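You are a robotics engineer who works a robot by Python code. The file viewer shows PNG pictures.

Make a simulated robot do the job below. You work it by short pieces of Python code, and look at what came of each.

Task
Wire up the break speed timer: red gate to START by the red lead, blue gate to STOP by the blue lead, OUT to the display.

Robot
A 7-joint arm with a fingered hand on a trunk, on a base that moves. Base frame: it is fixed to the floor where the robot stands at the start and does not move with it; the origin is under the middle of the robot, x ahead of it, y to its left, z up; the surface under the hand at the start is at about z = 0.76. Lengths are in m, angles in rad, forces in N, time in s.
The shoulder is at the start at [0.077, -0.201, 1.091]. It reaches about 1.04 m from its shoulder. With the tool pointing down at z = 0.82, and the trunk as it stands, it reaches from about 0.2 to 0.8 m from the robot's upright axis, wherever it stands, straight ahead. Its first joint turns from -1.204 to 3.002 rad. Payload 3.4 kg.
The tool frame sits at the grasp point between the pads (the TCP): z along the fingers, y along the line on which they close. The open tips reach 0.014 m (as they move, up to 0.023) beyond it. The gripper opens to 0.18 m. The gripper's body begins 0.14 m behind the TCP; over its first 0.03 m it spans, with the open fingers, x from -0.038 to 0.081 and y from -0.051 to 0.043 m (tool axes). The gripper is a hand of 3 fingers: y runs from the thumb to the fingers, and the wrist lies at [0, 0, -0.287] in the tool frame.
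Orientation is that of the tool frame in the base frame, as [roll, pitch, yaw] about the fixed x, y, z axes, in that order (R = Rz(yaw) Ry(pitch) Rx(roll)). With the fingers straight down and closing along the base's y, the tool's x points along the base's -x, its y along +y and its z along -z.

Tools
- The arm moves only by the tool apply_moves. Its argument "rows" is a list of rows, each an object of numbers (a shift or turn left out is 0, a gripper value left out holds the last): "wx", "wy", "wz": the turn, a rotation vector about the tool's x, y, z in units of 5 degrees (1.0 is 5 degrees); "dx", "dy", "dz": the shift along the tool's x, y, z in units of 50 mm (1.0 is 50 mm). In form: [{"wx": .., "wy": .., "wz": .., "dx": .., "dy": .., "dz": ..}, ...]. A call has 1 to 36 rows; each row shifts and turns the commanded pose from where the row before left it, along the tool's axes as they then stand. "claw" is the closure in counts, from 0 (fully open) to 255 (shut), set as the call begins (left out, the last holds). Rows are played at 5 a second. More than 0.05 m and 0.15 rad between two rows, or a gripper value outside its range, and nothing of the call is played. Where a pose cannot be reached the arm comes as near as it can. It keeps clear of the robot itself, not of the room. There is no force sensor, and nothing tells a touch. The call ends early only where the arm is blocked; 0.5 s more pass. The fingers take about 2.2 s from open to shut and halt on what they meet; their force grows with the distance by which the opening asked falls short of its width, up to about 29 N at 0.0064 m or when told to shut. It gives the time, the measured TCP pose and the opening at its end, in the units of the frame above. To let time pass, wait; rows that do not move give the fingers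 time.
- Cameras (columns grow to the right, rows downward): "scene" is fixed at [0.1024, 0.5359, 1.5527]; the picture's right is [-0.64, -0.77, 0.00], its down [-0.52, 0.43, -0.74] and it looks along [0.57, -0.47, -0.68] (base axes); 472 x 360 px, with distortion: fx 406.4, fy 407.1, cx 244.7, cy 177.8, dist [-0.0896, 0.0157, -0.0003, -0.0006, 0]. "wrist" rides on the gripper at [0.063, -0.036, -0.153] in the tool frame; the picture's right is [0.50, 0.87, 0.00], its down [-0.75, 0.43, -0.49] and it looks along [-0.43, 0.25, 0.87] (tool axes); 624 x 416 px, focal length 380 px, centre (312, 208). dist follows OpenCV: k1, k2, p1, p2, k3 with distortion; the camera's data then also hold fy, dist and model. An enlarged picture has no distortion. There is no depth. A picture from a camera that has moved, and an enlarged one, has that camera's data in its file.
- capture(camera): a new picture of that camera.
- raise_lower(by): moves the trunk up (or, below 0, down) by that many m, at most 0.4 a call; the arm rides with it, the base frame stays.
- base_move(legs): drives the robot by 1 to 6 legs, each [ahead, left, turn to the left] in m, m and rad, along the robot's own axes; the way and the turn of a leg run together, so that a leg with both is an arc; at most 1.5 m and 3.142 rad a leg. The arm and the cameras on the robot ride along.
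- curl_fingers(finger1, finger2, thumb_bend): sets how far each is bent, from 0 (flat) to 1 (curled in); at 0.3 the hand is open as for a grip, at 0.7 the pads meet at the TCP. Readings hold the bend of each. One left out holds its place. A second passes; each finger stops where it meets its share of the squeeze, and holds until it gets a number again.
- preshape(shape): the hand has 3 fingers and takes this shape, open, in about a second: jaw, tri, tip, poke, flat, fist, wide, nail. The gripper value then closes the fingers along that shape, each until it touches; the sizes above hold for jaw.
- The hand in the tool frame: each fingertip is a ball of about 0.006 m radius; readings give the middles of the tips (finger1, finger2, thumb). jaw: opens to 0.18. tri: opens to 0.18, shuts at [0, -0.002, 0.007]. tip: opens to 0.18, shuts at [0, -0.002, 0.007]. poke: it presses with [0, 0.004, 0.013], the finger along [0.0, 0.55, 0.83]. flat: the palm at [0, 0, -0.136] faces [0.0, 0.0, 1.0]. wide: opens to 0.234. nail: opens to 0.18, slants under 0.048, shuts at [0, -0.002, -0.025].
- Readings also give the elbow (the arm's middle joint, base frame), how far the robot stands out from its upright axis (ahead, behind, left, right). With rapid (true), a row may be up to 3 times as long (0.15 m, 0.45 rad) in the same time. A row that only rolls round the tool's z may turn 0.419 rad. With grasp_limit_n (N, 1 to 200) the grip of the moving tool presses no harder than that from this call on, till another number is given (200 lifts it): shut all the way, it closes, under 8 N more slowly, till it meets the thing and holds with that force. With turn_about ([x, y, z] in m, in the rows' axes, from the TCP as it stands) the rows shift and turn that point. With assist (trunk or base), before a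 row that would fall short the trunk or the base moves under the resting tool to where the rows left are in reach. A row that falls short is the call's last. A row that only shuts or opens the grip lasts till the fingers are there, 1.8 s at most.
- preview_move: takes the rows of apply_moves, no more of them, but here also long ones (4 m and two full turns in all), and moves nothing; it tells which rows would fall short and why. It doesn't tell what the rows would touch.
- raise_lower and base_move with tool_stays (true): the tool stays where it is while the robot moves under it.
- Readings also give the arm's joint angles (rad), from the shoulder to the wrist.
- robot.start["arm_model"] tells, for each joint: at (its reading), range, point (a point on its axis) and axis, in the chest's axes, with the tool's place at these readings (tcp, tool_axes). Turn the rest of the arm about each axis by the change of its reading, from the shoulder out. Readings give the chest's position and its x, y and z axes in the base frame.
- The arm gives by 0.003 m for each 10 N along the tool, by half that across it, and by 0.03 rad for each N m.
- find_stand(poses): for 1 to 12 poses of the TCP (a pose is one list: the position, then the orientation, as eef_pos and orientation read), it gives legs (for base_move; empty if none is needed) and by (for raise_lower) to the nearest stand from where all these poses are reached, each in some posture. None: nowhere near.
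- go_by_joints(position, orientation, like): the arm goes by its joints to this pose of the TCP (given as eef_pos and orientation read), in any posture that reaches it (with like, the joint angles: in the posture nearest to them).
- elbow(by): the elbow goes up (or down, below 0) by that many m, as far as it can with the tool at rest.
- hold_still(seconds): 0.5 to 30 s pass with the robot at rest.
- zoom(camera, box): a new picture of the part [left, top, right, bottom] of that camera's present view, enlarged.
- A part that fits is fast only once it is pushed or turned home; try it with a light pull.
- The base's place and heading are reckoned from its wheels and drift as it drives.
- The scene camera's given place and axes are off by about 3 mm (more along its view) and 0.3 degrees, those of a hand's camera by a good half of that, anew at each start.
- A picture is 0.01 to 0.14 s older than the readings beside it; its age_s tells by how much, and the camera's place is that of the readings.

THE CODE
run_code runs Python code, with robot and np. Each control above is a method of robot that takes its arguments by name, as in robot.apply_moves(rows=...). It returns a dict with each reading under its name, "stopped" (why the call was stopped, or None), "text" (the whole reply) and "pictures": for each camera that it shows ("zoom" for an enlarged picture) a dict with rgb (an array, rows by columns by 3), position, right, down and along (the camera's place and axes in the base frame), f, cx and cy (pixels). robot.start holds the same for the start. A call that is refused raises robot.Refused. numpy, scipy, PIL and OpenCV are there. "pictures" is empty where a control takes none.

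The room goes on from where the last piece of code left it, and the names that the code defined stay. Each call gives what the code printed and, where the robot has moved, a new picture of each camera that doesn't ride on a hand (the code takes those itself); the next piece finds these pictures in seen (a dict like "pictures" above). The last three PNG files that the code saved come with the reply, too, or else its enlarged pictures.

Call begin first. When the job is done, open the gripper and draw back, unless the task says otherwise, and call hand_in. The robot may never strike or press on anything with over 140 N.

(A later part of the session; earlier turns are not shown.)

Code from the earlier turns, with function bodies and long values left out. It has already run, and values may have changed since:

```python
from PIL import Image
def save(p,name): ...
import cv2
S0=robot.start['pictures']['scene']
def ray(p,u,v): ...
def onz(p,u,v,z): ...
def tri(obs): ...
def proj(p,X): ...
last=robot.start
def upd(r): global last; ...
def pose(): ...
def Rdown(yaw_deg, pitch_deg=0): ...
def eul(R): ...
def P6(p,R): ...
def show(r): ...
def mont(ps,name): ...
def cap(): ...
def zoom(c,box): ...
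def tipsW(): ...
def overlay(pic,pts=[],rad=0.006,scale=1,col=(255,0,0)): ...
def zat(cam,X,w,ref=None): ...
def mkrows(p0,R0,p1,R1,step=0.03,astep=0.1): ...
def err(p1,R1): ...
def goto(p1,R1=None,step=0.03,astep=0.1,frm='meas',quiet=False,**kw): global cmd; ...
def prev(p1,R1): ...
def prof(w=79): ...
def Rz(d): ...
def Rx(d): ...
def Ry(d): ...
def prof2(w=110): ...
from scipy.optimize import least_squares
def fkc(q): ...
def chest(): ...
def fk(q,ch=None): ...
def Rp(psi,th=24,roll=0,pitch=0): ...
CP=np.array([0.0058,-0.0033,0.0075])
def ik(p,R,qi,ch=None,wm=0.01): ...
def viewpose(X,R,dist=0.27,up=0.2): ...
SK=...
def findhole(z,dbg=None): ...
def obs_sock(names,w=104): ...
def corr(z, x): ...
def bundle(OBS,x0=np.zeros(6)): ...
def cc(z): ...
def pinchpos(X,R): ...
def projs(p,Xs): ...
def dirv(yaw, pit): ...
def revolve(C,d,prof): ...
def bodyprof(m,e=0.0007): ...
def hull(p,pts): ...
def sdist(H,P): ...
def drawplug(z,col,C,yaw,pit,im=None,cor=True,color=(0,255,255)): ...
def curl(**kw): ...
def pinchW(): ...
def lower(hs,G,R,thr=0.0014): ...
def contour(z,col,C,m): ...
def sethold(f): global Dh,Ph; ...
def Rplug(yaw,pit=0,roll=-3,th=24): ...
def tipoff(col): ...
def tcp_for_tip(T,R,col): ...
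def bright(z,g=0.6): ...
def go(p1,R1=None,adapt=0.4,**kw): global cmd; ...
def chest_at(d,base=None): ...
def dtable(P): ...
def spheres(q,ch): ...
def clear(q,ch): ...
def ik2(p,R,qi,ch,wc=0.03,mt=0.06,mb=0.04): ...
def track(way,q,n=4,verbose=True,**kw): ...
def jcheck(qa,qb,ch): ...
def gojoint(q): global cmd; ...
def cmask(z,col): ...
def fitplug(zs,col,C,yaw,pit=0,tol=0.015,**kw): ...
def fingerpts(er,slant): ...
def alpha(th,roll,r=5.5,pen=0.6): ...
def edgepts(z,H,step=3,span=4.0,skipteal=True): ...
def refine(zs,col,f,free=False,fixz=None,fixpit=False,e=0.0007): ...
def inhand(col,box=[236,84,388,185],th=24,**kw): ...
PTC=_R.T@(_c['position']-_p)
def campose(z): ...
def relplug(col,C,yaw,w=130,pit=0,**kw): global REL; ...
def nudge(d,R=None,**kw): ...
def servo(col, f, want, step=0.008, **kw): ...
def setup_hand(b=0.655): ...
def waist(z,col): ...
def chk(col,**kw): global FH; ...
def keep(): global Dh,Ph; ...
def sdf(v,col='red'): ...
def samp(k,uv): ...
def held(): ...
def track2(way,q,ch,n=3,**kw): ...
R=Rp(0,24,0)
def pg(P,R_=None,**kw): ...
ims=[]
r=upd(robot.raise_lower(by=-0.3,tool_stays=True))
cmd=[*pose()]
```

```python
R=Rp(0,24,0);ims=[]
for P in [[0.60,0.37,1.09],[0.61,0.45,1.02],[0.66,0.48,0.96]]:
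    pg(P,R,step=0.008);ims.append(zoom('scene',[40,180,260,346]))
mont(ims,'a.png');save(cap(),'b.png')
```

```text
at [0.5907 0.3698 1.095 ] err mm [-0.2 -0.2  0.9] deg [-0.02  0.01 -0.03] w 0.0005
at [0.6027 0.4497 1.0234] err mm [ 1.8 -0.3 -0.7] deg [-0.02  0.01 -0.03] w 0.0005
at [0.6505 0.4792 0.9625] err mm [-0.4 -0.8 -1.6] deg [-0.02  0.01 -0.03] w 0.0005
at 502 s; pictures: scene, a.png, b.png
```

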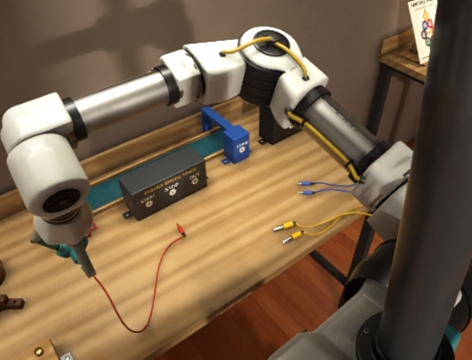

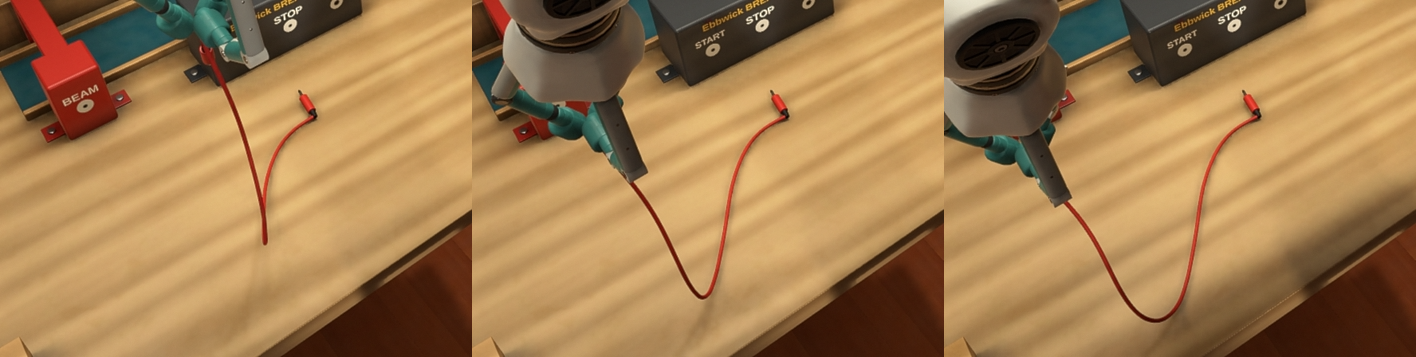

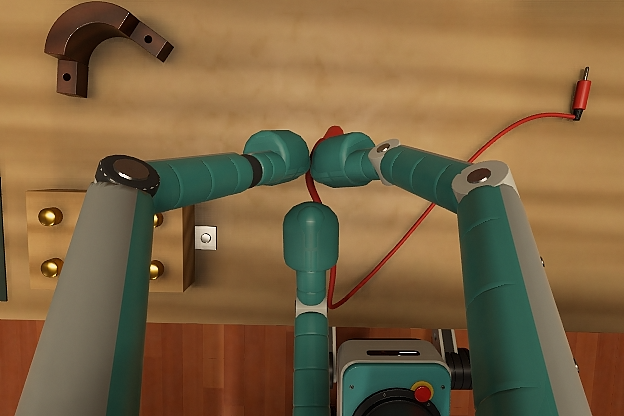

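```python
ims=[]
for P in [[0.73,0.49,0.92],[0.79,0.48,0.87],[0.795,0.47,0.845]]:
    pg(P,R,step=0.007);ims.append(zoom('scene',[20,180,240,346]))
mont(ims,'a.png');save(cap(),'b.png')
```

```text
at [0.7203 0.4886 0.9244] err mm [-0.6 -1.4  0.3] deg [0.04 0.11 0.03] w 0.0005
at [0.7806 0.4786 0.8728] err mm [-0.3 -1.4 -1.3] deg [0.04 0.11 0.03] w 0.0005
at [0.787  0.47   0.8483] err mm [ 1.1 -0.  -0.8] deg [-0.02  0.01  0.03] w 0.0005
at 509 s; pictures: scene, a.png, b.png
```

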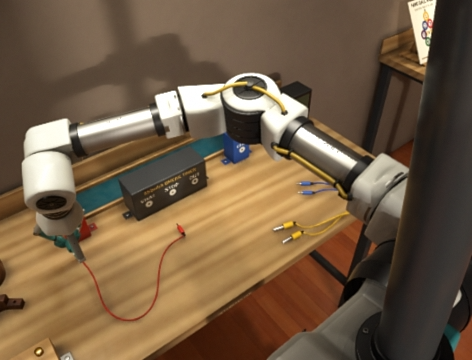

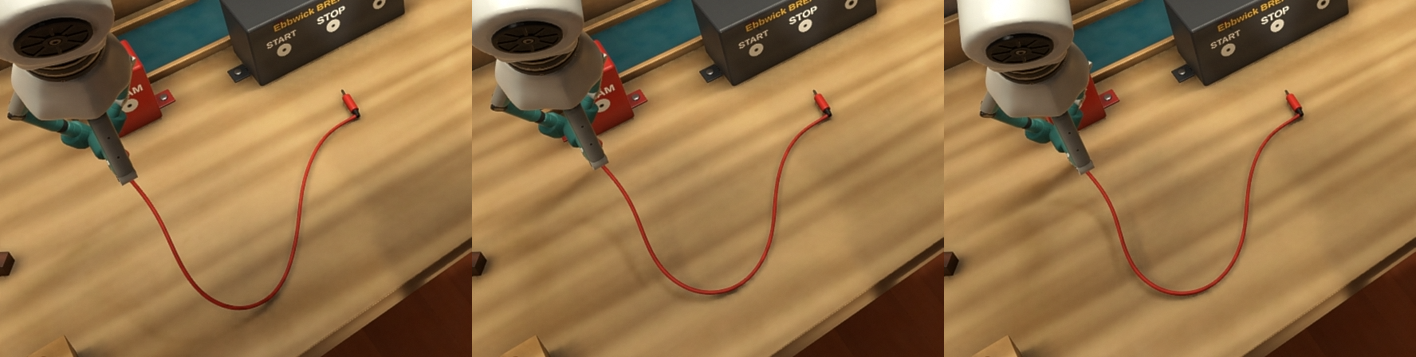

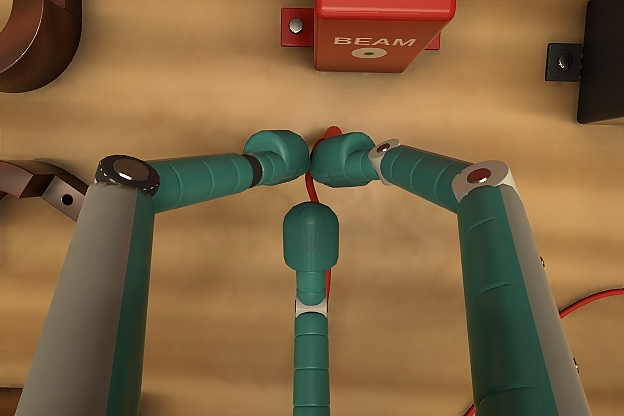

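```python
pg([0.805,0.465,0.833],R,step=0.005);cs=[cap()]
pg([0.785,0.47,0.815],R,step=0.005)
pg([0.762,0.475,0.785],R,step=0.005);cs.append(cap());mont(cs,'a.png')
curl(finger1=0.66,thumb_bend=0.66);curl(finger1=0.6,thumb_bend=0.6)
pg([0.762,0.475,0.86],R,step=0.008);save(cap(),'b.png')
```

```text
at [0.795  0.4656 0.8367] err mm [-0.9  0.6 -0.4] deg [0.04 0.11 0.03] w 0.0005
at [0.7768 0.4696 0.8202] err mm [ 0.9 -0.4  1.1] deg [-0.02  0.01  0.03] w 0.0005
at [0.7536 0.4744 0.7887] err mm [ 0.7 -0.6 -0.4] deg [-0.02  0.01  0.03] w 0.0005
bend [0.66, 0.74, 0.66] tips [[0.0124, 0.0081, 0.0073], [-0.0071, 0.0039, -0.0248], [0.0004, -0.0153, 0.0068]] gap 0.0143
bend [0.6, 0.74, 0.6] tips [[0.0254, 0.0148, 0.0074], [-0.0071, 0.0039, -0.0248], [-0.0001, -0.029, 0.0075]] gap 0.0387
at [0.7512 0.4756 0.8636] err mm [-1.7  0.6 -0.5] deg [-0.02  0.01  0.03] w 0.0351
at 519 s; pictures: scene, a.png, b.png
```

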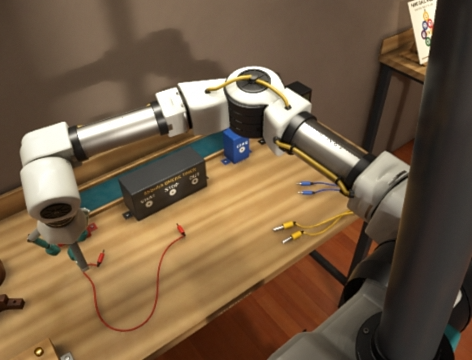

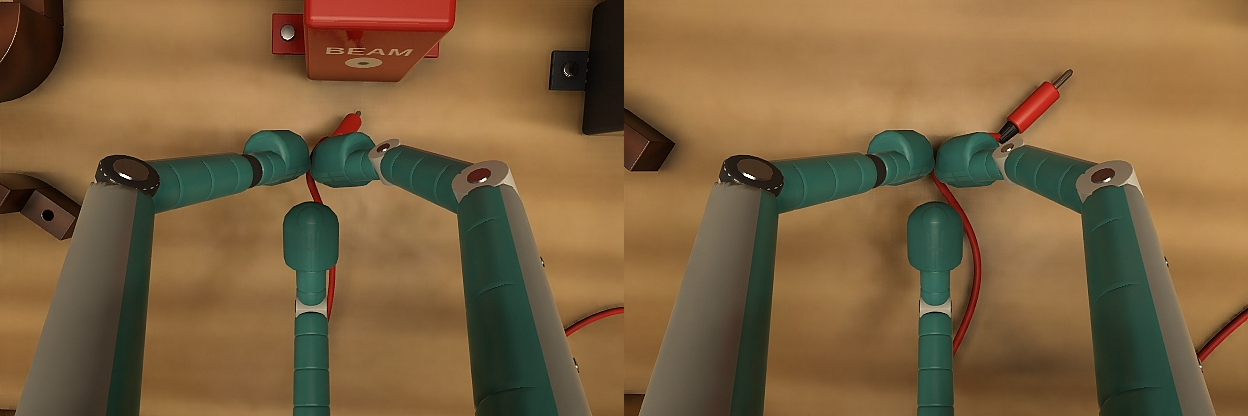

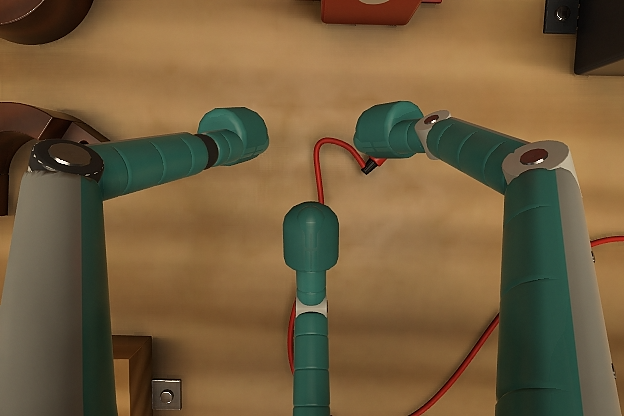

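```python
curl(finger1=0.4,thumb_bend=0.4)
OBS=[];cs=[]
for R,X,d,up in [(Rp(0,55),SK['rg'],0.25,0.15),(Rp(0,35),SK['rg'],0.25,0.15),(Rp(15,45),SK['rg'],0.25,0.15),(Rp(0,24),SK['rg'],0.23,0.15),(Rp(0,35),SK['st'],0.25,0.15),(Rp(0,55),SK['st'],0.25,0.15),(Rp(15,45),SK['st'],0.25,0.15)]:
    pv=viewpose(X,R,d,up)
    t=prev(pv,R)
    if not t.startswith('every'): print(t);continue
    go(pv,R);cs.append(obs_sock(['rg','st','sp']))
def tri_sock(OBS):
    out={}
    for n in sorted({o[0] for o in OBS}):
        ob=[(cc(o[1]),*o[2]) for o in OBS if o[0]==n]
        if len(ob)>1: out[n],res=tri(ob);print(n,out[n],res)
    return out
SK.update(tri_sock(OBS))
mont([cs[1],cs[4]],'a.png')
```

```text
bend [0.4, 0.74, 0.4] tips [[0.0636, 0.037, 0.0077], [-0.0071, 0.0039, -0.0248], [-0.0001, -0.0734, 0.0063]] gap 0.1155
at [0.7982 0.4431 0.8659] err mm [ 2.1  0.7 -2. ] deg [-0.26 -0.01 -0.03] w 0.1127
[('rg', array([340.1, 156.3]), array([339.4, 160. ]), array([ 96.2, 171.6]), array([25.3, 44.9]))]
at [0.8202 0.4419 0.8842] err mm [-0.  -0.5  1.2] deg [ 0.08 -0.14 -0.38] w 0.1127
[('rg', array([352.9, 151. ]), array([351.8, 154.3]), array([ 40.6, 168.5]), array([14.3, 55.1]))]
at [0.8097 0.4304 0.8753] err mm [ 0.9 -0.6 -1.2] deg [-0.44  0.01 -0.21] w 0.1127
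[('rg', array([353. , 185.2]), array([351.4, 188.4]), array([ 68.4, 173.5]), array([18.3, 44.8]))]
at [0.8367 0.4425 0.868 ] err mm [0.5 0.2 0.5] deg [ 0.02 -0.02 -0.01] w 0.1127
[('rg', array([355., 158.]), array([357.8, 161.4]), array([ 13.2, 190.3]), array([ 3.2, 47.7]))]
at [0.7831 0.2577 0.8824] err mm [-2.8  0.2 -0.1] deg [ 0.03 -0.03 -0.09] w 0.1127
[('rg', array([244.5, 174.9]), array([245.5, 178.5]), array([ 49. , 209.6]), array([15.2, 64.6])), ('st', array([351.2, 168.5]), array([352.2, 171.9]), array([ 44., 173.]), array([11.8, 43.3])), ('sp', array([344.2, 166.9]), array([342.2, 170.3]), array([ 44.7, 185. ]), array([10.2, 43.1]))]
at [0.762  0.2567 0.8679] err mm [ 0.2 -0.8  0.5] deg [-0.13  0.02 -0.12] w 0.1127
[('st', array([342. , 169.9]), array([342.9, 173.6]), array([ 97.9, 173.5]), array([24.8, 44.7])), ('sp', array([333.9, 167.7]), array([332.9, 171.3]), array([ 94.5, 181.7]), array([22.7, 44.2]))]
at [0.7738 0.2458 0.8758] err mm [-0.6 -0.4 -0.2] deg [ 0.06  0.04 -0.14] w 0.1127
[('rg', array([367.3, 194.4]), array([366.6, 197.4]), array([ 60.5, 198.3]), array([16.2, 49.3])), ('st', array([344.2, 182.1]), array([344.1, 185.7]), array([ 68.6, 173.7]), array([17.9, 44.5])), ('sp', array([335.2, 178. ]), array([332.8, 181.2]), array([ 70.1, 183.4]), array([16.7, 44.3]))]
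rg [0.8553 0.4372 0.807 ] [0.0015, 0.0012, 0.0013, 0.0007, 0.0007, 0.0008]
sp [0.8173 0.1825 0.8086] [0.0007, 0.0001, 0.0006]
st [0.8192 0.2526 0.8087] [0.0007, 0.0003, 0.0005]
at 531 s; pictures: scene, a.png
```

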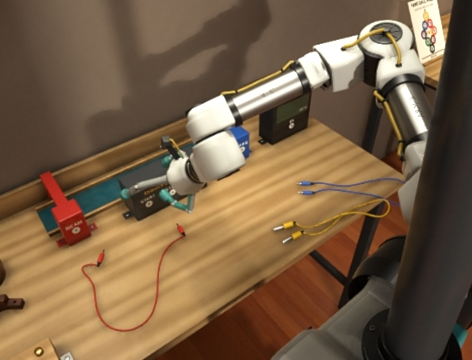

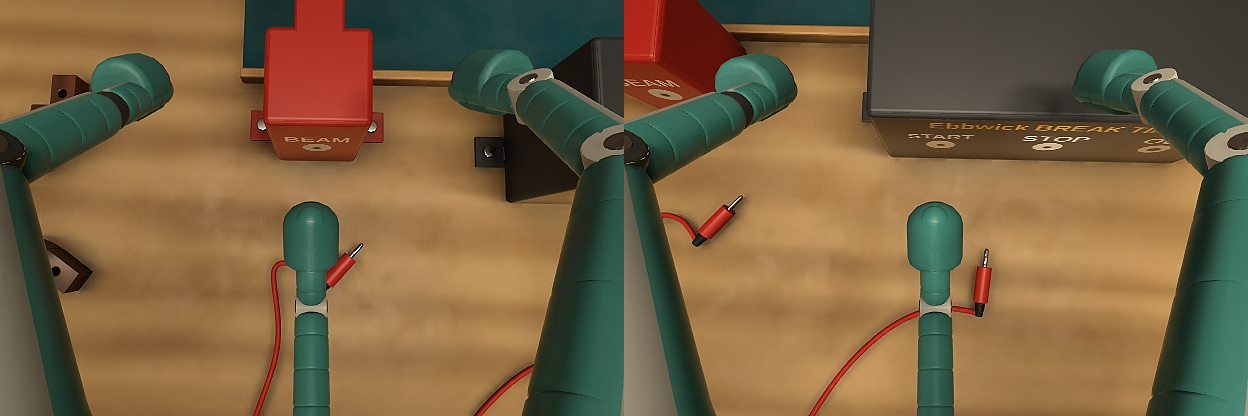

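```python
CB=onz(cc(cs[4]),984-624,283,0.769);yB=-5;print(CB,'A',onz(cc(cs[4]),716-624,222,0.769))
R=Rp(yB,30,0);curl(finger1=0.62,thumb_bend=0.62)
pg(CB+[0,0,0.06],R);curl(finger1=0.67,thumb_bend=0.67);f,z,c=relplug('red',CB,yB,fixpit=True)
R=Rp(f[1],30,0);pg(f[0]+[0,0,0.025],R);f,z,c=relplug('red',f[0],f[1],fixpit=True)
f,z,c=servo('red',f,[0.002,0.002,-0.012])
f,z,c=servo('red',f,[0.002,0.002,-0.004])
mont([c,drawplug(z,'red',*f)],'a.png');show(last)
```

```text
[0.7255 0.22   0.769 ] A [0.7715 0.4201 0.769 ]
bend [0.62, 0.74, 0.61] tips [[0.0224, 0.0135, 0.0078], [-0.0071, 0.0039, -0.0248], [0.0002, -0.0248, 0.0061]] gap 0.0323
at [0.7169 0.2212 0.833 ] err mm [0.9 0.3 0.8] deg [-0.22  0.01  0.05] w 0.0273
bend [0.67, 0.74, 0.67] tips [[0.0129, 0.0059, 0.0084], [-0.0071, 0.0039, -0.0248], [-0.0007, -0.0132, 0.0068]] gap 0.0115
plug [0.724  0.2223 0.7669] yaw -7.8 pit -0.0 [] med res mm 0.121
refined [0.7241 0.2222 0.7676] yaw -8.5 pit 0.0 [] n 158 med px 0.09
  rel pinch fwd,left,up [ -4.32   5.46 -62.68]
at [0.7142 0.2228 0.7955] err mm [-0.4 -0.8 -0.3] deg [-0.18  0.15  0.16] w 0.0081
plug [0.7254 0.2223 0.767 ] yaw -7.7 pit -0.0 [] med res mm 0.083
refined [0.7252 0.2222 0.7683] yaw -8.7 pit 0.0 [] n 171 med px 0.1
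  rel pinch fwd,left,up [ -1.73   4.23 -24.16]
plug [0.7245 0.2218 0.7681] yaw -8.9 pit -0.0 [] med res mm 0.082
refined [0.7241 0.222  0.7705] yaw -8.5 pit 0.0 [] n 168 med px 0.16
  rel pinch fwd,left,up [  1.21   1.01 -12.34]
plug [0.7255 0.222  0.7654] yaw -8.6 pit -0.0 [] med res mm 0.091
refined [0.7247 0.222  0.7689] yaw -8.5 pit 0.0 [] n 193 med px 0.09
  rel pinch fwd,left,up [ 3.34  2.72 -3.27]
{'time_s': 539.2, 'eef_pos': [0.7106, 0.2245, 0.7755], 'orientation': [-2.865, -0.448, -0.732], 'width': 0.0081, 'bend': [0.67, 0.74, 0.67], 'fingertips': [[0.0129, 0.0059, 0.0084], [-0.0071, 0.0039, -0.0248], [-0.0007, -0.0132, 0.0068]], 'joint angles': [1.908, 0.536, -1.997, 1.92, -2.077, 1.218, 0.628]}
at 539 s; pictures: scene, a.png
```

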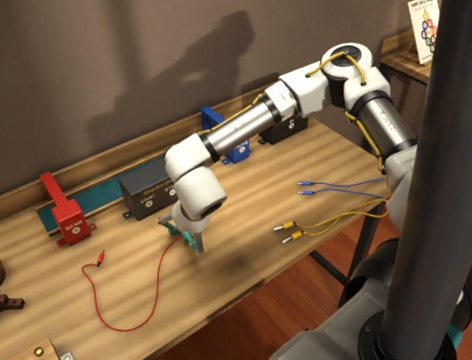

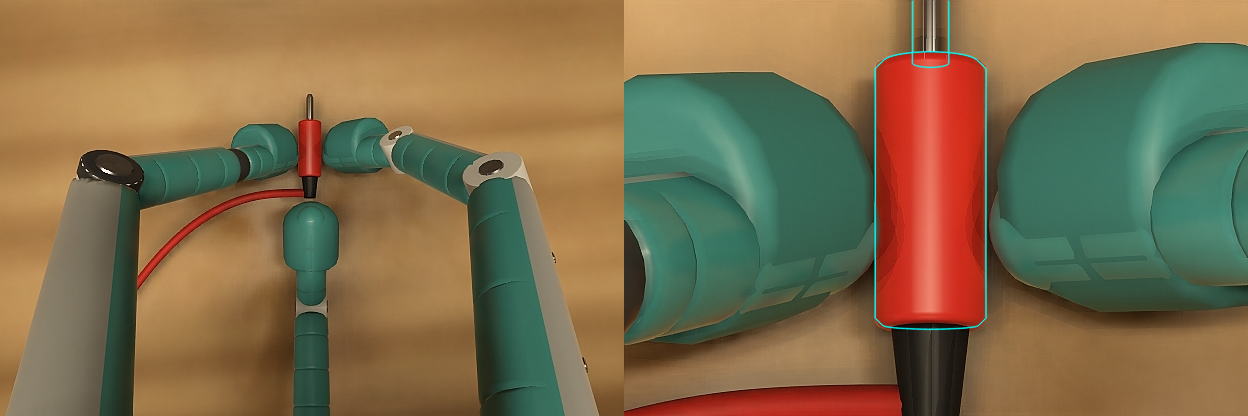

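```python
import io,contextlib
def quiet(fn,*a,**k):
    with contextlib.redirect_stdout(io.StringIO()): return fn(*a,**k)
def camco(f,z):
    w=cc(z);return np.c_[w['right'],w['down'],w['along']].T@(f[0]-w['position'])*1000
P0=cmd[0]+cmd[1]@CP;CB,yB=f[0],f[1]
for roll in [-5,-2,1,4,7]:
    R=Rp(yB,30,roll);pg(P0,R,adapt=0,quiet=True,astep=0.04);out=[]
    for dz in [0.003,0.0045,0.006]:
        pg(P0-[0,0,dz],R,adapt=0,quiet=True,step=0.002)
        z=zoom('wrist',[256,110,368,185]);f=quiet(refine,[z],'red',quiet(fitplug,[z],'red',CB,yB,fixpit=True),fixpit=True)
        out.append((np.round(camco(f,z),1).tolist(),round(float(err(*cmd)[0][2]*1000),1)))
    print(roll,out)
    pg(P0,R,adapt=0,quiet=True,step=0.003)
```

```text
-5 [([-0.5, -26.2, 176.5], 0.3), ([-0.5, -26.1, 175.6], 1.4), ([-0.4, -25.9, 175.7], 2.8)]
-2 [([-0.5, -26.0, 176.1], -1.2), ([-0.4, -26.0, 175.3], 0.4), ([-0.5, -26.1, 175.3], 2.1)]
1 [([-0.6, -25.8, 176.4], 0.5), ([-0.9, -26.4, 175.6], 0.4), ([-1.2, -26.9, 175.7], 2.1)]
4 [([-0.5, -25.4, 177.4], -0.9), ([-0.5, -25.4, 177.1], 0.6), ([-0.7, -25.8, 178.7], 2.6)]
7 [([-0.7, -25.5, 178.4], 2.4), ([-0.4, -25.1, 177.9], 1.3), ([-0.3, -25.0, 177.1], 2.5)]
at 559 s; pictures: scene, 712_zoom.png, 714_zoom.png, 716_zoom.png
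```

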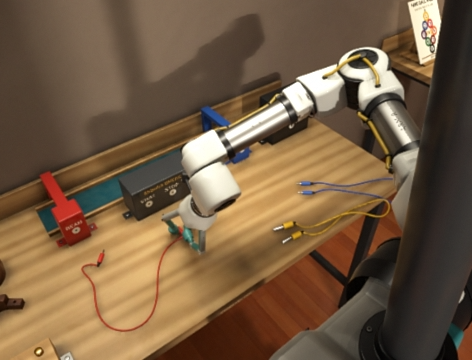

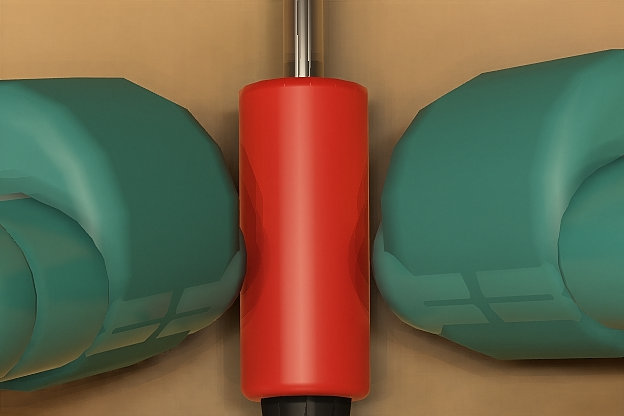

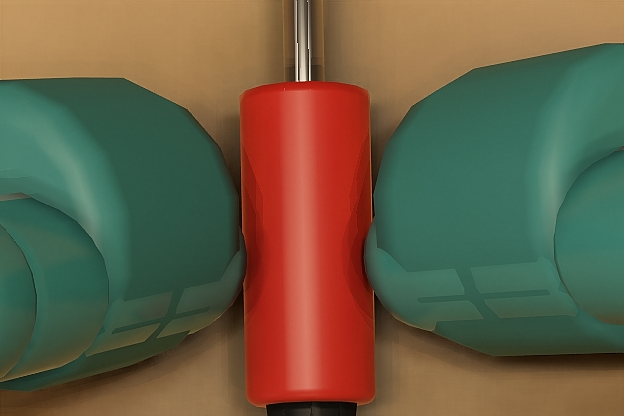

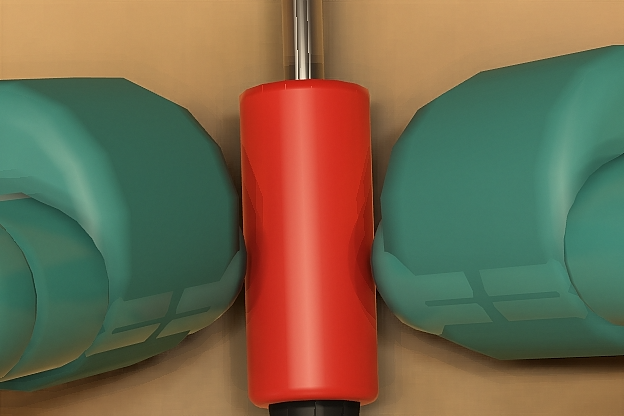

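```python
R=Rp(yB,30,-2);pg(P0,R,adapt=0,astep=0.04)
f,z,c=relplug('red',CB,yB,fixpit=True)
f,z,c=servo('red',f,[0.003,0.002,-0.001])
upd(robot.apply_moves(rows=[{}],grasp_limit_n=6))
Ph=cmd[1].T@(f[0]-pose()[0]);Dh=cmd[1].T@dirv(f[1],0)
chk('red')
curl(finger1=0.685,thumb_bend=0.685);f,z,im0=chk('red')
nudge([0,0,-0.0015],step=0.002);f,z,im0=chk('red')
for d in [0.005,0.01,0.026]:
    nudge([0,0,d],step=0.003);f,z,im=chk('red')
    if f is None: break
    keep()
mont([im0,im],'a.png');save(zat('scene',pinchW(),79),'b.png')
```

```text
at [0.7095 0.2261 0.776 ] err mm [-0.7  0.8  0.9] deg [ 0.   -0.08  0.16] w 0.008
plug [0.7228 0.2253 0.7659] yaw -2.5 pit -0.0 [] med res mm 0.072
refined [0.7227 0.2252 0.7665] yaw -2.7 pit 0.0 [] n 182 med px 0.19
  rel pinch fwd,left,up [ 2.2   3.41 -5.69]
plug [0.7219 0.2237 0.7663] yaw -2.6 pit -0.0 [] med res mm 0.138
refined [0.7212 0.2239 0.7697] yaw -2.7 pit 0.0 [] n 169 med px 0.15
  rel pinch fwd,left,up [1.77 1.92 1.44]
561.8 cam mm [ -0.94 -26.56 175.37] yaw 7.5 pit 4.4 | world yaw -0.9 pit 4.5 waist (93, 171, 156, 386) gap 12.1
bend [0.68, 0.74, 0.67] tips [[0.0108, 0.006, 0.0067], [-0.0071, 0.0039, -0.0248], [0.0003, -0.0106, 0.0068]] gap 0.0076
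563.2 cam mm [ -0.61 -25.74 175.77] yaw 6.3 pit 4.1 | world yaw -2.1 pit 4.3 waist (71, 303, 164, 394) gap 7.6
564.1 cam mm [ -1.07 -26.15 176.77] yaw 5.4 pit 3.1 | world yaw -3.0 pit 3.5 waist (69, 297, 162, 393) gap 8.0
565.3 cam mm [ -1.86 -26.03 178.25] yaw 0.5 pit 3.1 | world yaw -8.0 pit 3.5 waist (69, 298, 165, 397) gap 7.0
566.8 cam mm [ -2.22 -26.48 178.69] yaw 2.2 pit 1.5 | world yaw -6.3 pit 1.9 waist (72, 293, 162, 394) gap 7.6
569.0 cam mm [ -2.23 -26.12 176.87] yaw 2.0 pit 3.3 | world yaw -6.5 pit 3.6 waist (72, 294, 161, 394) gap 7.6
at 569 s; pictures: scene, a.png, b.png
```

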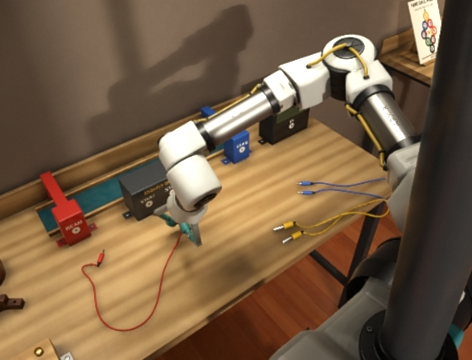

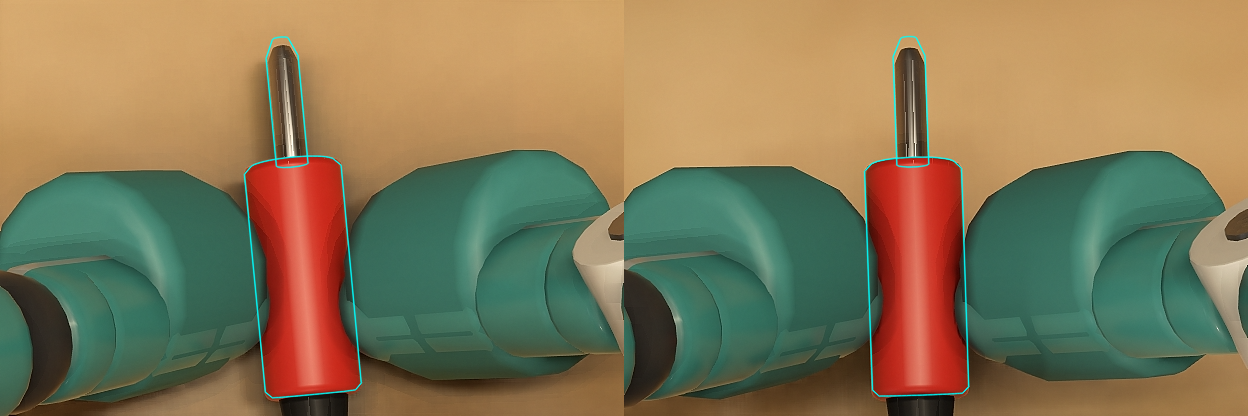

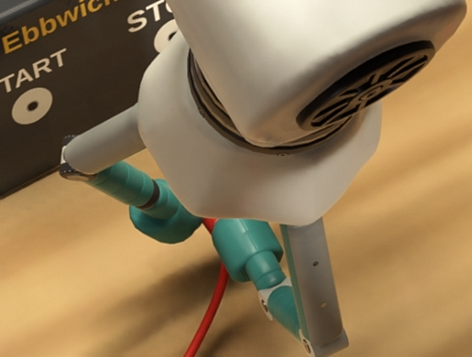

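```python
Pv=np.array([0.745,0.245,0.812]);R=Rp(65,30,-2)
pg(Pv,R,step=0.006,astep=0.045);upd(robot.hold_still(seconds=1))
f,z,im=chk('red');keep()
zw=zoom('wrist',[262,84,366,153]);tip=f[0]+dirv(f[1],f[2])*0.0267
zs=zat('scene',(tip+SK['st'])/2,60);hs=findhole(zs);print(hs,proj(zs,SK['st']),proj(zs,tip))
save(zw,'a.png');Image.fromarray(cv2.resize(np.asarray(zs['rgb']).astype(np.uint8),None,fx=2,fy=2,interpolation=cv2.INTER_CUBIC)).save('b.png');print(proj(cc(zw),tip))
```

```text
at [0.7407 0.238  0.8156] err mm [-0.1  1.6  0.4] deg [ 0.13  0.48 -0.44] w 0.0053
576.2 cam mm [ -2.3  -26.1  176.99] yaw 1.2 pit 3.4 | world yaw 66.1 pit 3.7 waist (71, 295, 162, 394) gap 7.6
(((190.70191955566406, 160.05589294433594), (38.052513122558594, 57.795433044433594), 52.28162384033203), ((191.558349609375, 160.42442321777344), (11.61087703704834, 17.248151779174805), 52.89370346069336)) [219.4073 114.5425] [261.0234 240.3023]
[262.5724  59.4913]
at 576 s; pictures: scene, a.png, b.png
```

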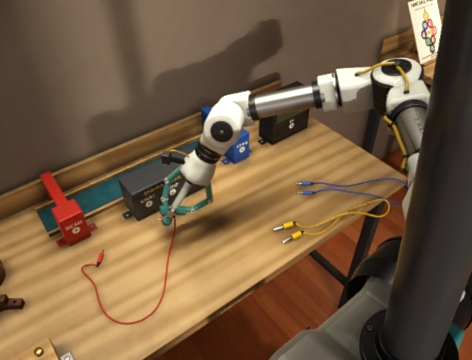

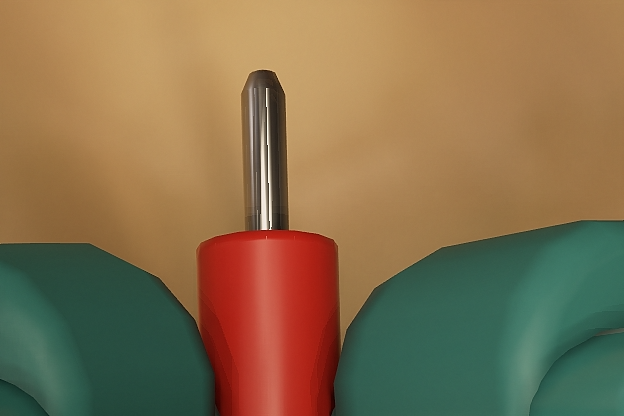

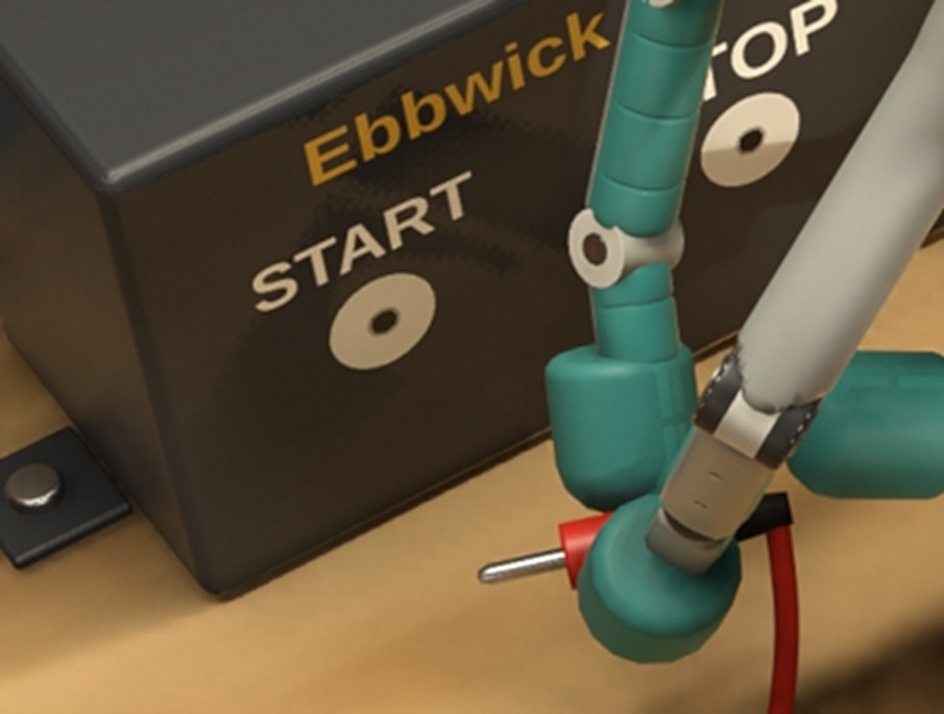

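```python
def scene_ring(n,off=(0,0)):
    u,v=proj(S0,SK[n])+np.array(off);z=zoom('scene',[u-30,v-23,u+30,v+23]);h=findhole(z)
    return ({k:z[k] for k in z if k!='rgb'},h[0][0]) if h else None
SR={}
for n in ['rg','st','sp']:
    SR[n]=scene_ring(n,(-3,6));print(n,SR[n] and SR[n][1])
def regscene(names):
    def res(x):
        return np.r_[np.concatenate([(proj(corr(SR[n][0],x),SK[n])-SR[n][1])/2.0 for n in names if SR.get(n)]),x[:3]/0.015,x[3:]/0.01]
    s=least_squares(res,np.zeros(6),x_scale=0.001);print('scene corr',s.x,np.round(s.fun[:-6]*2,1));return s.x
XS=regscene(['rg','st','sp'])
zs2=corr(zs,XS);print(proj(zs2,SK['st']),hs[0][0])
T,res=tri([(zs2,(479.5+.5)/2-.5,(575+.5)/2-.5),(cc(zw),261,71)]);print('tip',T,res,'fit tip',tip)
for pit in [-4,-2,0,2,4]:
    a=proj(zs2,T)*2;b=proj(zs2,T-dirv(f[1],pit)*0.05)*2;print(pit,a,b,np.degrees(np.arctan2(*(b-a)[::-1])))
print(np.degrees(np.arctan2(508-575,790-479)))
```

```text
rg (231.50355529785156, 178.64622497558594)
st (229.47720336914062, 175.48472595214844)
sp (49.51810836791992, 269.910400390625)
scene corr [ 0.0004  0.01   -0.2369  0.0448  0.0724 -0.0099] [ 13.6  -3.7 -82.2  38.   70.  -35. ]
[108.6506 198.0384] (190.70191955566406, 160.05589294433594)
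tip [0.7429 0.2565 0.827 ] [0.0158, 0.0158] fit tip [0.7566 0.2728 0.8138]
-4 [398.3719 553.0416] [657.2864 491.67  ] -13.334951251732154
-2 [398.3719 553.0416] [658.3715 497.9369] -11.966280137820688
0 [398.3719 553.0416] [659.1413 504.2584] -10.596068884121259
2 [398.3719 553.0416] [659.596 510.627] -9.222538482810627
4 [398.3719 553.0416] [659.7357 517.0351] -7.843900348756943
-12.157650333324456
at 576 s; pictures: 745_zoom.png, 746_zoom.png, 747_zoom.png
```

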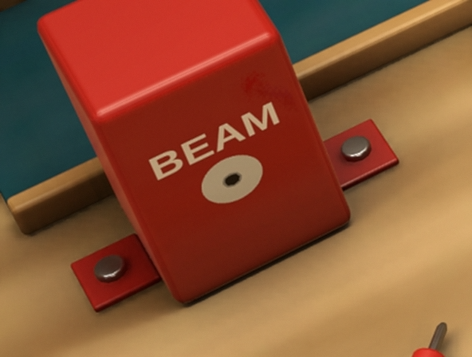

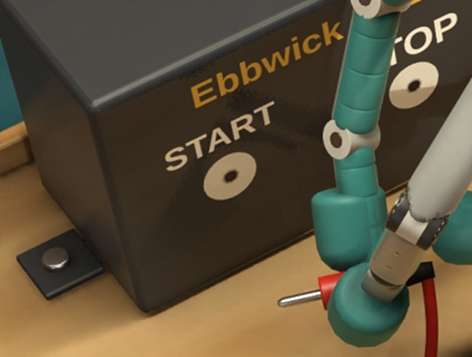

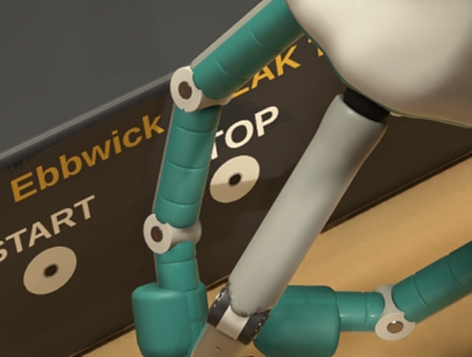

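```python
SR['sp']=(SR['sp'][0],(234.2,179.4))
XS=regscene(['rg','st','sp'])
zs2=corr(zs,XS);print(proj(zs2,SK['st']),hs[0][0])
T,res=tri([(zs2,(479.5+.5)/2-.5,(575+.5)/2-.5),(cc(zw),261,71)]);print('tip',T,res,'fit tip',tip)
for pit in [-4,-2,0,2,4]:
    a=proj(zs2,T)*2;b=proj(zs2,T-dirv(f[1],pit)*0.05)*2;print(pit,a,b,np.degrees(np.arctan2(*(b-a)[::-1])))
print(np.degrees(np.arctan2(508-575,790-479)))
print('tips',[proj(zs2,t)*2 for t in tipsW()])
```

```text
scene corr [ 0.0066 -0.0098  0.0002  0.0056  0.0023 -0.002 ] [-0.1  0.1  0.5  0.1 -0.3 -0.3]
[191.3392 160.1847] (190.70191955566406, 160.05589294433594)
tip [0.7556 0.2713 0.814 ] [0.0008, 0.0008] fit tip [0.7566 0.2728 0.8138]
-4 [474.388  573.6494] [785.5233 496.8087] -13.872675853654007
-2 [474.388  573.6494] [787.3193 504.077 ] -12.534406556549394
0 [474.388  573.6494] [788.7337 511.4122] -11.199149123147546
2 [474.388  573.6494] [789.7661 518.8051] -9.865094211592389
4 [474.388  573.6494] [790.4165 526.247 ] -8.530436375316642
-12.157650333324456
tips [array([655.6976, 511.6912]), array([822.3381, 431.8765]), array([665.7581, 596.4591])]
at 576 s; pictures: none, as the robot has not moved
```

```python
pz,Rz_=campose(zw);T=onz(cc(zw),261,71,0.814)
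Th=Rz_.T@(T-pz);Dh=Rz_.T@dirv(f[1],-0.8);print(Th,Dh)
NY={'st':-1.5,'sp':-1.5,'ou':-1.5,'rg':0}
def tipgo(n,back,up=0,left=0,th=30,roll=-2,pit=0,**kw):
    R=Rplug(NY[n],pit,roll,th);Tt=SK[n]+Rz(NY[n])@np.array([-back,left,up]);return go(Tt-R@Th,R,**kw)
tipgo('st',0.03,step=0.006,astep=0.045)
f,z,im=chk('red')
tipgo('st',0.008,step=0.005);upd(robot.hold_still(seconds=0.7))
f,z,im=chk('red')
zw=zoom('wrist',[260,52,364,121]);print(proj(cc(zw),SK['st']),findhole(zw));pz,Rz_=campose(zw);print(proj(cc(zw),pz+Rz_@Th))
mont([im,zw],'a.png')
```

```text
[ 0.0248 -0.0195  0.0191] [ 0.7358 -0.4477  0.508 ]
at [0.7522 0.2514 0.8103] err mm [-0.2  0.8  0.9] deg [ 0.15 -0.29  0.39] w 0.0052
582.4 cam mm [ -2.35 -26.43 178.8 ] yaw 2.4 pit 3.4 | world yaw -0.1 pit 4.6 waist (70, 296, 163, 393) gap 7.6
at [0.7744 0.2504 0.809 ] err mm [ 0.   0.4 -0.4] deg [-0.03 -0.02 -0.17] w 0.0052
584.5 cam mm [ -2.36 -26.2  177.81] yaw 1.5 pit 2.8 | world yaw -1.3 pit 3.8 waist (69, 302, 162, 394) gap 7.6
[210.8141 193.1873] (((220.03933715820312, 190.08111572265625), (84.23948669433594, 247.5695343017578), 89.31598663330078), ((221.61085510253906, 195.91656494140625), (21.383893966674805, 63.37873840332031), 89.38482666015625))
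[273.0882 263.0542]
at 584 s; pictures: scene, a.png
```

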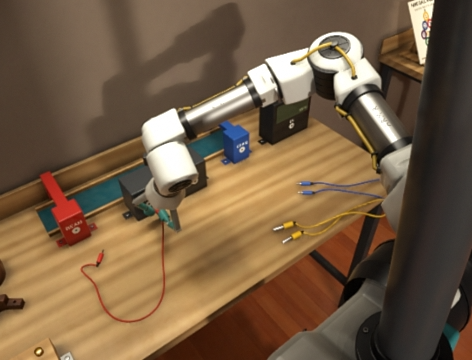

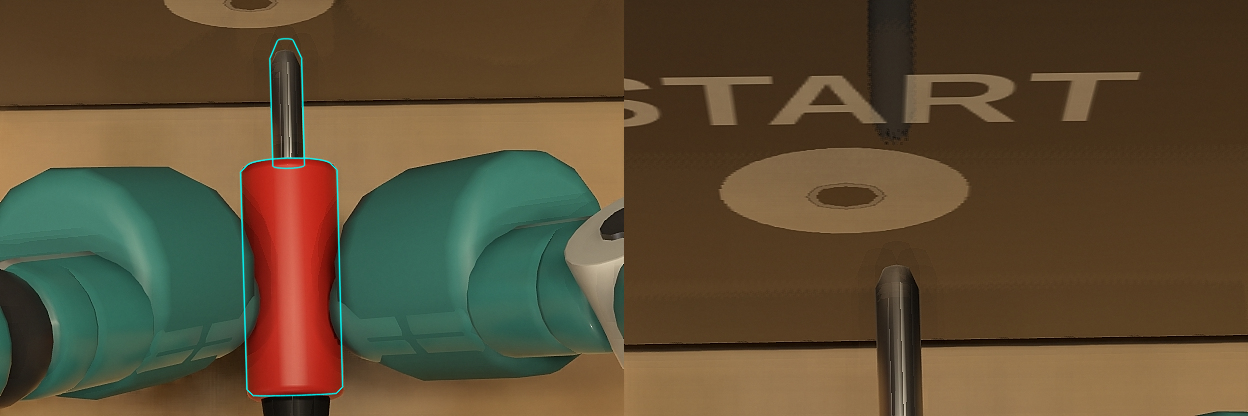

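```python
upd(robot.hold_still(seconds=1.0))
zw=zoom('wrist',[260,52,364,121]);w=cc(zw);h=findhole(zw);print(h)
p,R=pose();print('PTC now',R.T@(w['position']-p),'old',PTC)
def ringfit(z,n,rad=0.00965,free=False,X0=None):
    w=cc(z);nv=dirv(NY[n],0);a=np.cross([0,0,1],nv);b=np.array([0,0,1.]);h=findhole(z)
    o,d=ray(w,*h[0][0]);X=o+d*((SK[n]-o)@d) if X0 is None else X0
    th=np.linspace(0,2*np.pi,120,endpoint=False);circ=lambda X:X+rad*(np.outer(np.cos(th),a)+np.outer(np.sin(th),b))
    for it in range(2):
        P=edgepts(z,projs(w,circ(X)),span=5)
        s=least_squares(lambda x:sdist(projs(w,circ(x)),P)/0.5,X,x_scale=0.001,loss='cauchy');X=s.x
    return X,len(P),np.median(abs(s.fun))*0.5
X,nn,rs=ringfit(zw,'st');print('ring',X,nn,rs,'SK',SK['st'])
Image.fromarray(cv2.resize(bright(zw,0.6)[60:330,100:400],None,fx=3,fy=3,interpolation=cv2.INTER_CUBIC)).save('a.png')
pz,Rz_=campose(zw);Tw=pz+Rz_@Th;print('tip by hold',Tw,Tw-X)
nv=dirv(NY['st'],0)
for dz in [-3,-2,-1,0,1,2]:
    T=onz(w,273,265,X[2]+dz/1000);M=T-2*((T-X)@nv)*nv;print(dz,np.round((T-X)*1000,1),proj(w,M))
```

```text
(((219.05999755859375, 190.293701171875), (84.52869415283203, 247.85528564453125), 89.31562805175781), ((220.79600524902344, 196.05125427246094), (21.263139724731445, 62.60146713256836), 89.16761016845703))
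PTC now [ 0.0663 -0.0346 -0.1571] old [ 0.062  -0.0373 -0.1589]
ring [0.8203 0.2518 0.8053] 186 0.1740049275696265 SK [0.8192 0.2526 0.8087]
tip by hold [0.8137 0.248  0.8081] [-0.0066 -0.0038  0.0028]
-3 [-4.9 -4.  -3. ] [269.9394 144.7914]
-2 [-5.2 -4.  -2. ] [269.7164 136.1982]
-1 [-5.5 -3.9 -1. ] [269.4909 127.5097]
0 [-5.9 -3.9  0. ] [269.2629 118.7243]
1 [-6.2 -3.9  1. ] [269.0323 109.8403]
2 [-6.5 -3.8  2. ] [268.7992 100.856 ]
at 585 s; pictures: scene, a.png
```

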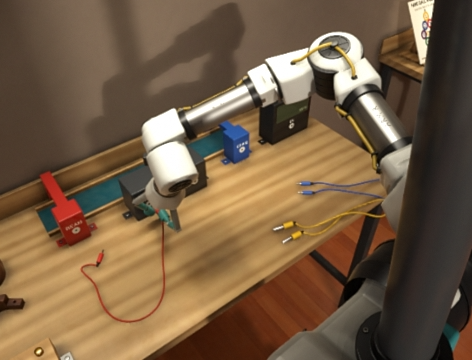

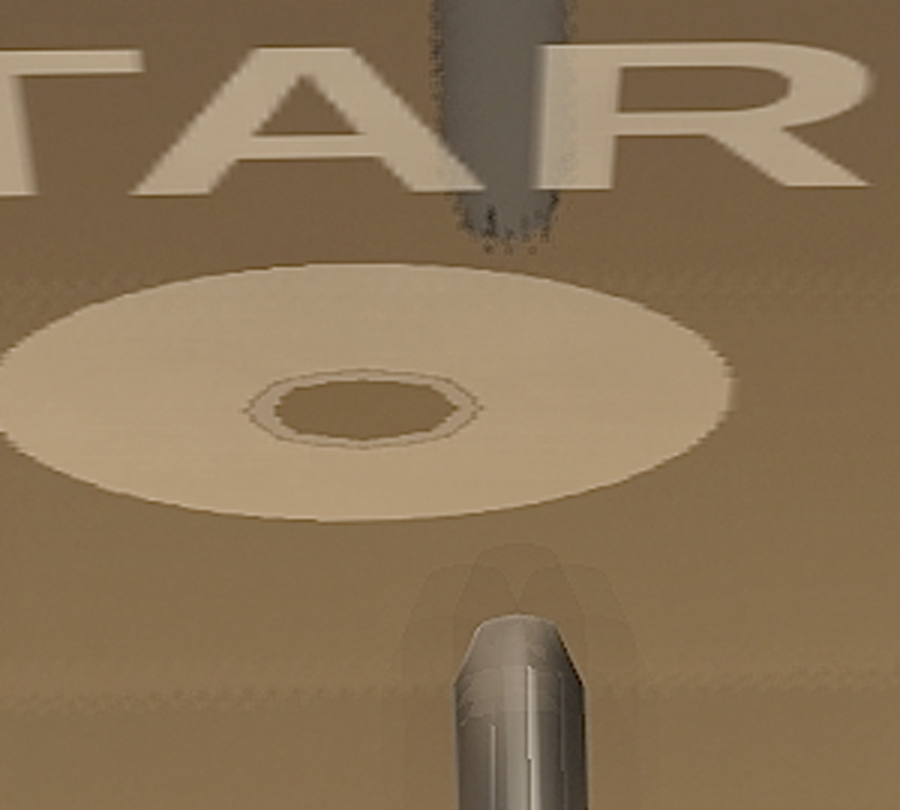

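```python
BOX=[260,58,364,127]
def tippx(z,guess):
    # top of the pin along its axis
    g=cv2.GaussianBlur(np.asarray(z['rgb']).astype(np.float32),(0,0),0.8);u0,v0=int(guess[0]),int(guess[1]);out=[]
    for v in range(v0+35,v0+80,4):
        row=g[v,u0-45:u0+46];d=np.linalg.norm(np.gradient(row,axis=0),axis=1);out.append((u0-45+10+d[10:32].argmax()+u0-45+59+d[59:81].argmax())/2)
    return float(np.median(out))
def look(n,scale=2):
    z=zoom('wrist',BOX);h=findhole(z);print(last['time_s'],'ring',h and (np.round(h[0][0],1),np.round(h[0][1],1)),'gap',last['width'])
    return z,cv2.resize(bright(z,0.6)[80:330,120:420],None,fx=scale,fy=scale,interpolation=cv2.INTER_CUBIC)
def mv(n,fw=0,left=0,up=0,step=0.002):
    nudge(Rz(NY[n])@np.array([fw,left,up])/1000,step=step);upd(robot.hold_still(seconds=0.5))
mv('st',0,3.9,1.0);z,i1=look('st')
mv('st',2.5);z,i2=look('st')
mont([i1,i2],'a.png')
```

```text
586.9 ring (array([260.5, 146.7]), array([ 84.7, 245.8])) gap 0.0052
588.0 ring (array([259.4, 181.6]), array([ 81.1, 247.2])) gap 0.0052
at 588 s; pictures: scene, a.png
```

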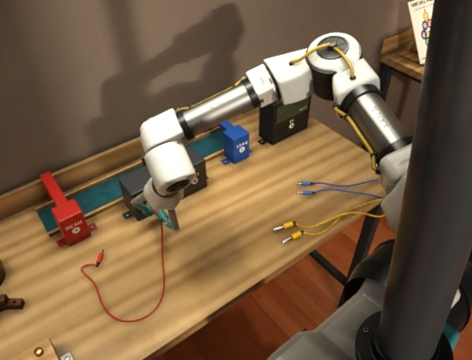

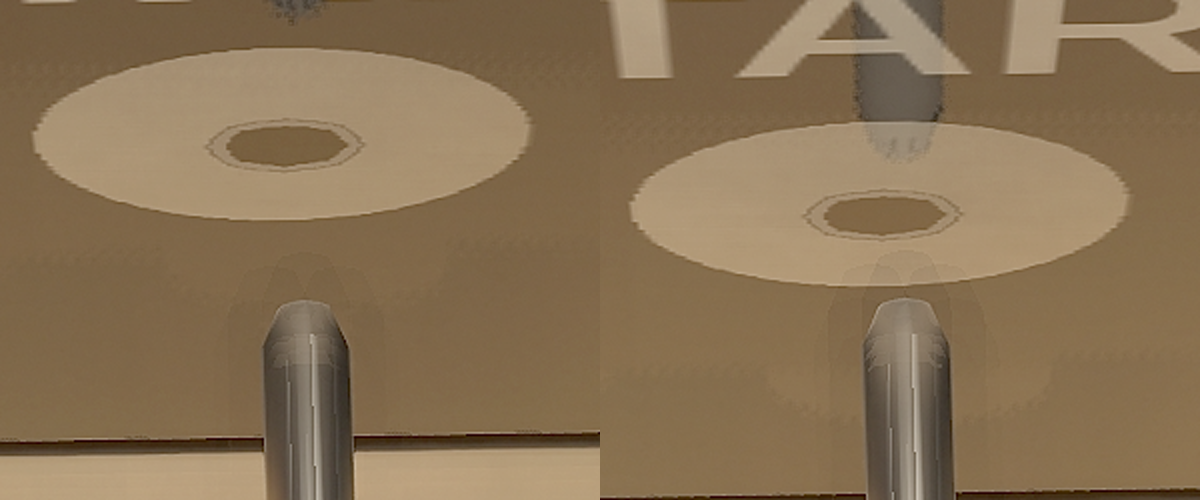

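```python
mv('st',0,0.8,1.3);z,i1=look('st')
mv('st',1.5);z,i2=look('st')
mv('st',1.0);z,i3=look('st')
mv('st',1.0);z,i4=look('st');chk('red')
mont([i1,i2],'a.png');mont([i3,i4],'b.png')
```

```text
589.0 ring None gap 0.0052
590.2 ring None gap 0.0052
590.9 ring None gap 0.0052
591.9 ring None gap 0.0052
591.9 cam mm [ -2.35 -26.19 177.79] yaw 1.5 pit 2.8 | world yaw -1.4 pit 3.9 waist (69, 304, 163, 394) gap 7.6
at 592 s; pictures: scene, a.png, b.png
```

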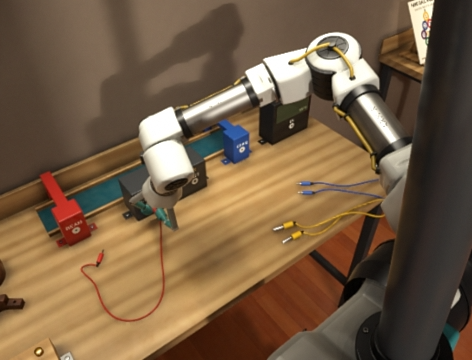

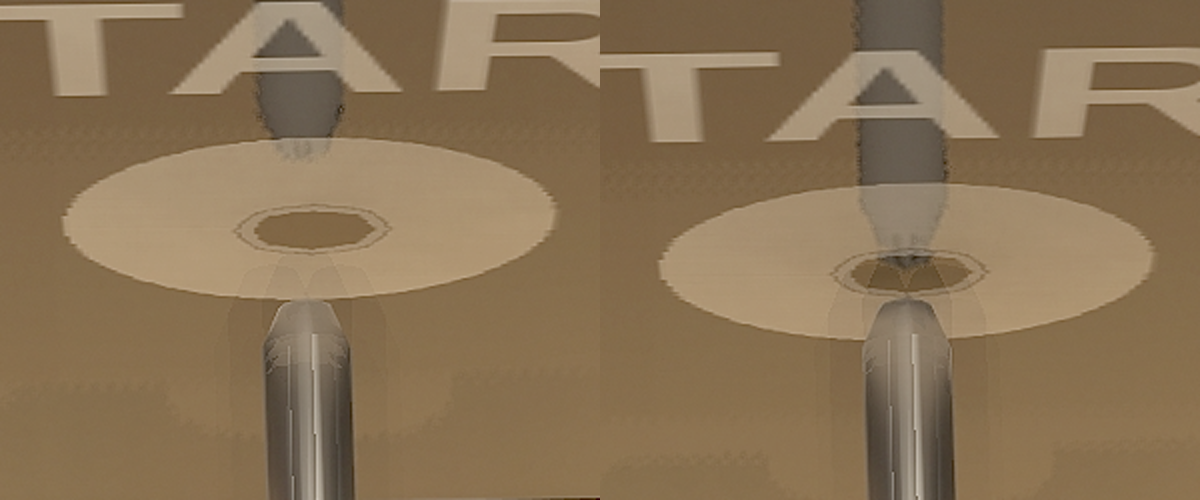

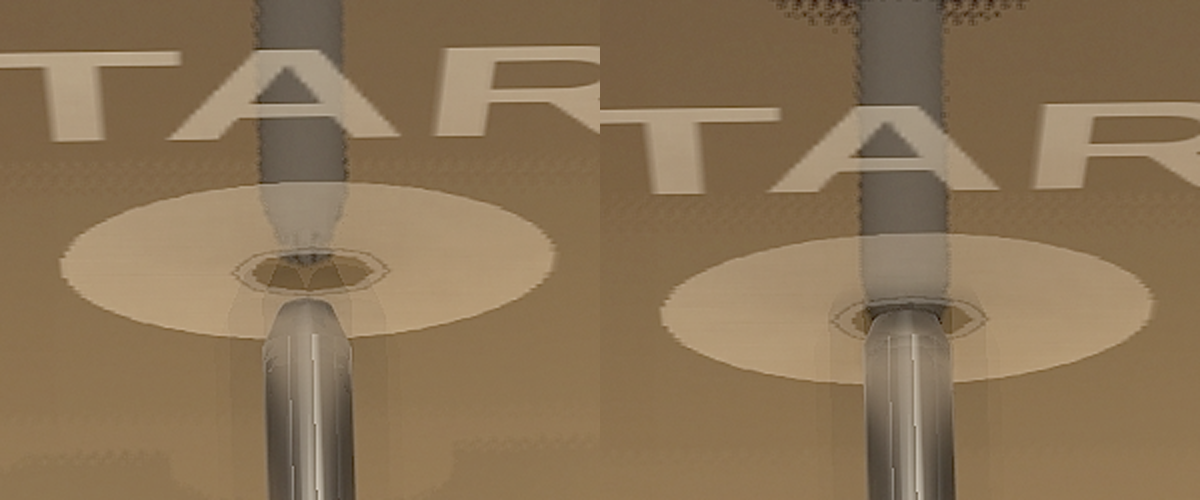

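```python
ims=[]
for i in range(6):
    mv('st',2.0,0,0.2 if i==0 else 0);f,z,im=chk('red');ims.append(im);print('  err',np.round(err(*cmd)[0]*1000,1))
    if f is None: break
    cm=camco(f,z)
    if abs(cm[1]+26.2)>0.9 or abs(cm[0]+2.35)>1.2: break
mont([ims[0],ims[-1]],'a.png')
```

```text
593.4 cam mm [ -2.32 -25.92 177.61] yaw 0.6 pit 3.2 | world yaw -2.1 pit 4.3 waist (69, 296, 165, 396) gap 7.6
  err [-1.2 -0.4  0.6]
594.3 cam mm [ -2.25 -25.03 176.71] yaw 0.9 pit 3.9 | world yaw -1.9 pit 4.9 waist (67, 303, 170, 403) gap 7.6
  err [-0.4  0.5  0.1]
at 594 s; pictures: scene, a.png
```

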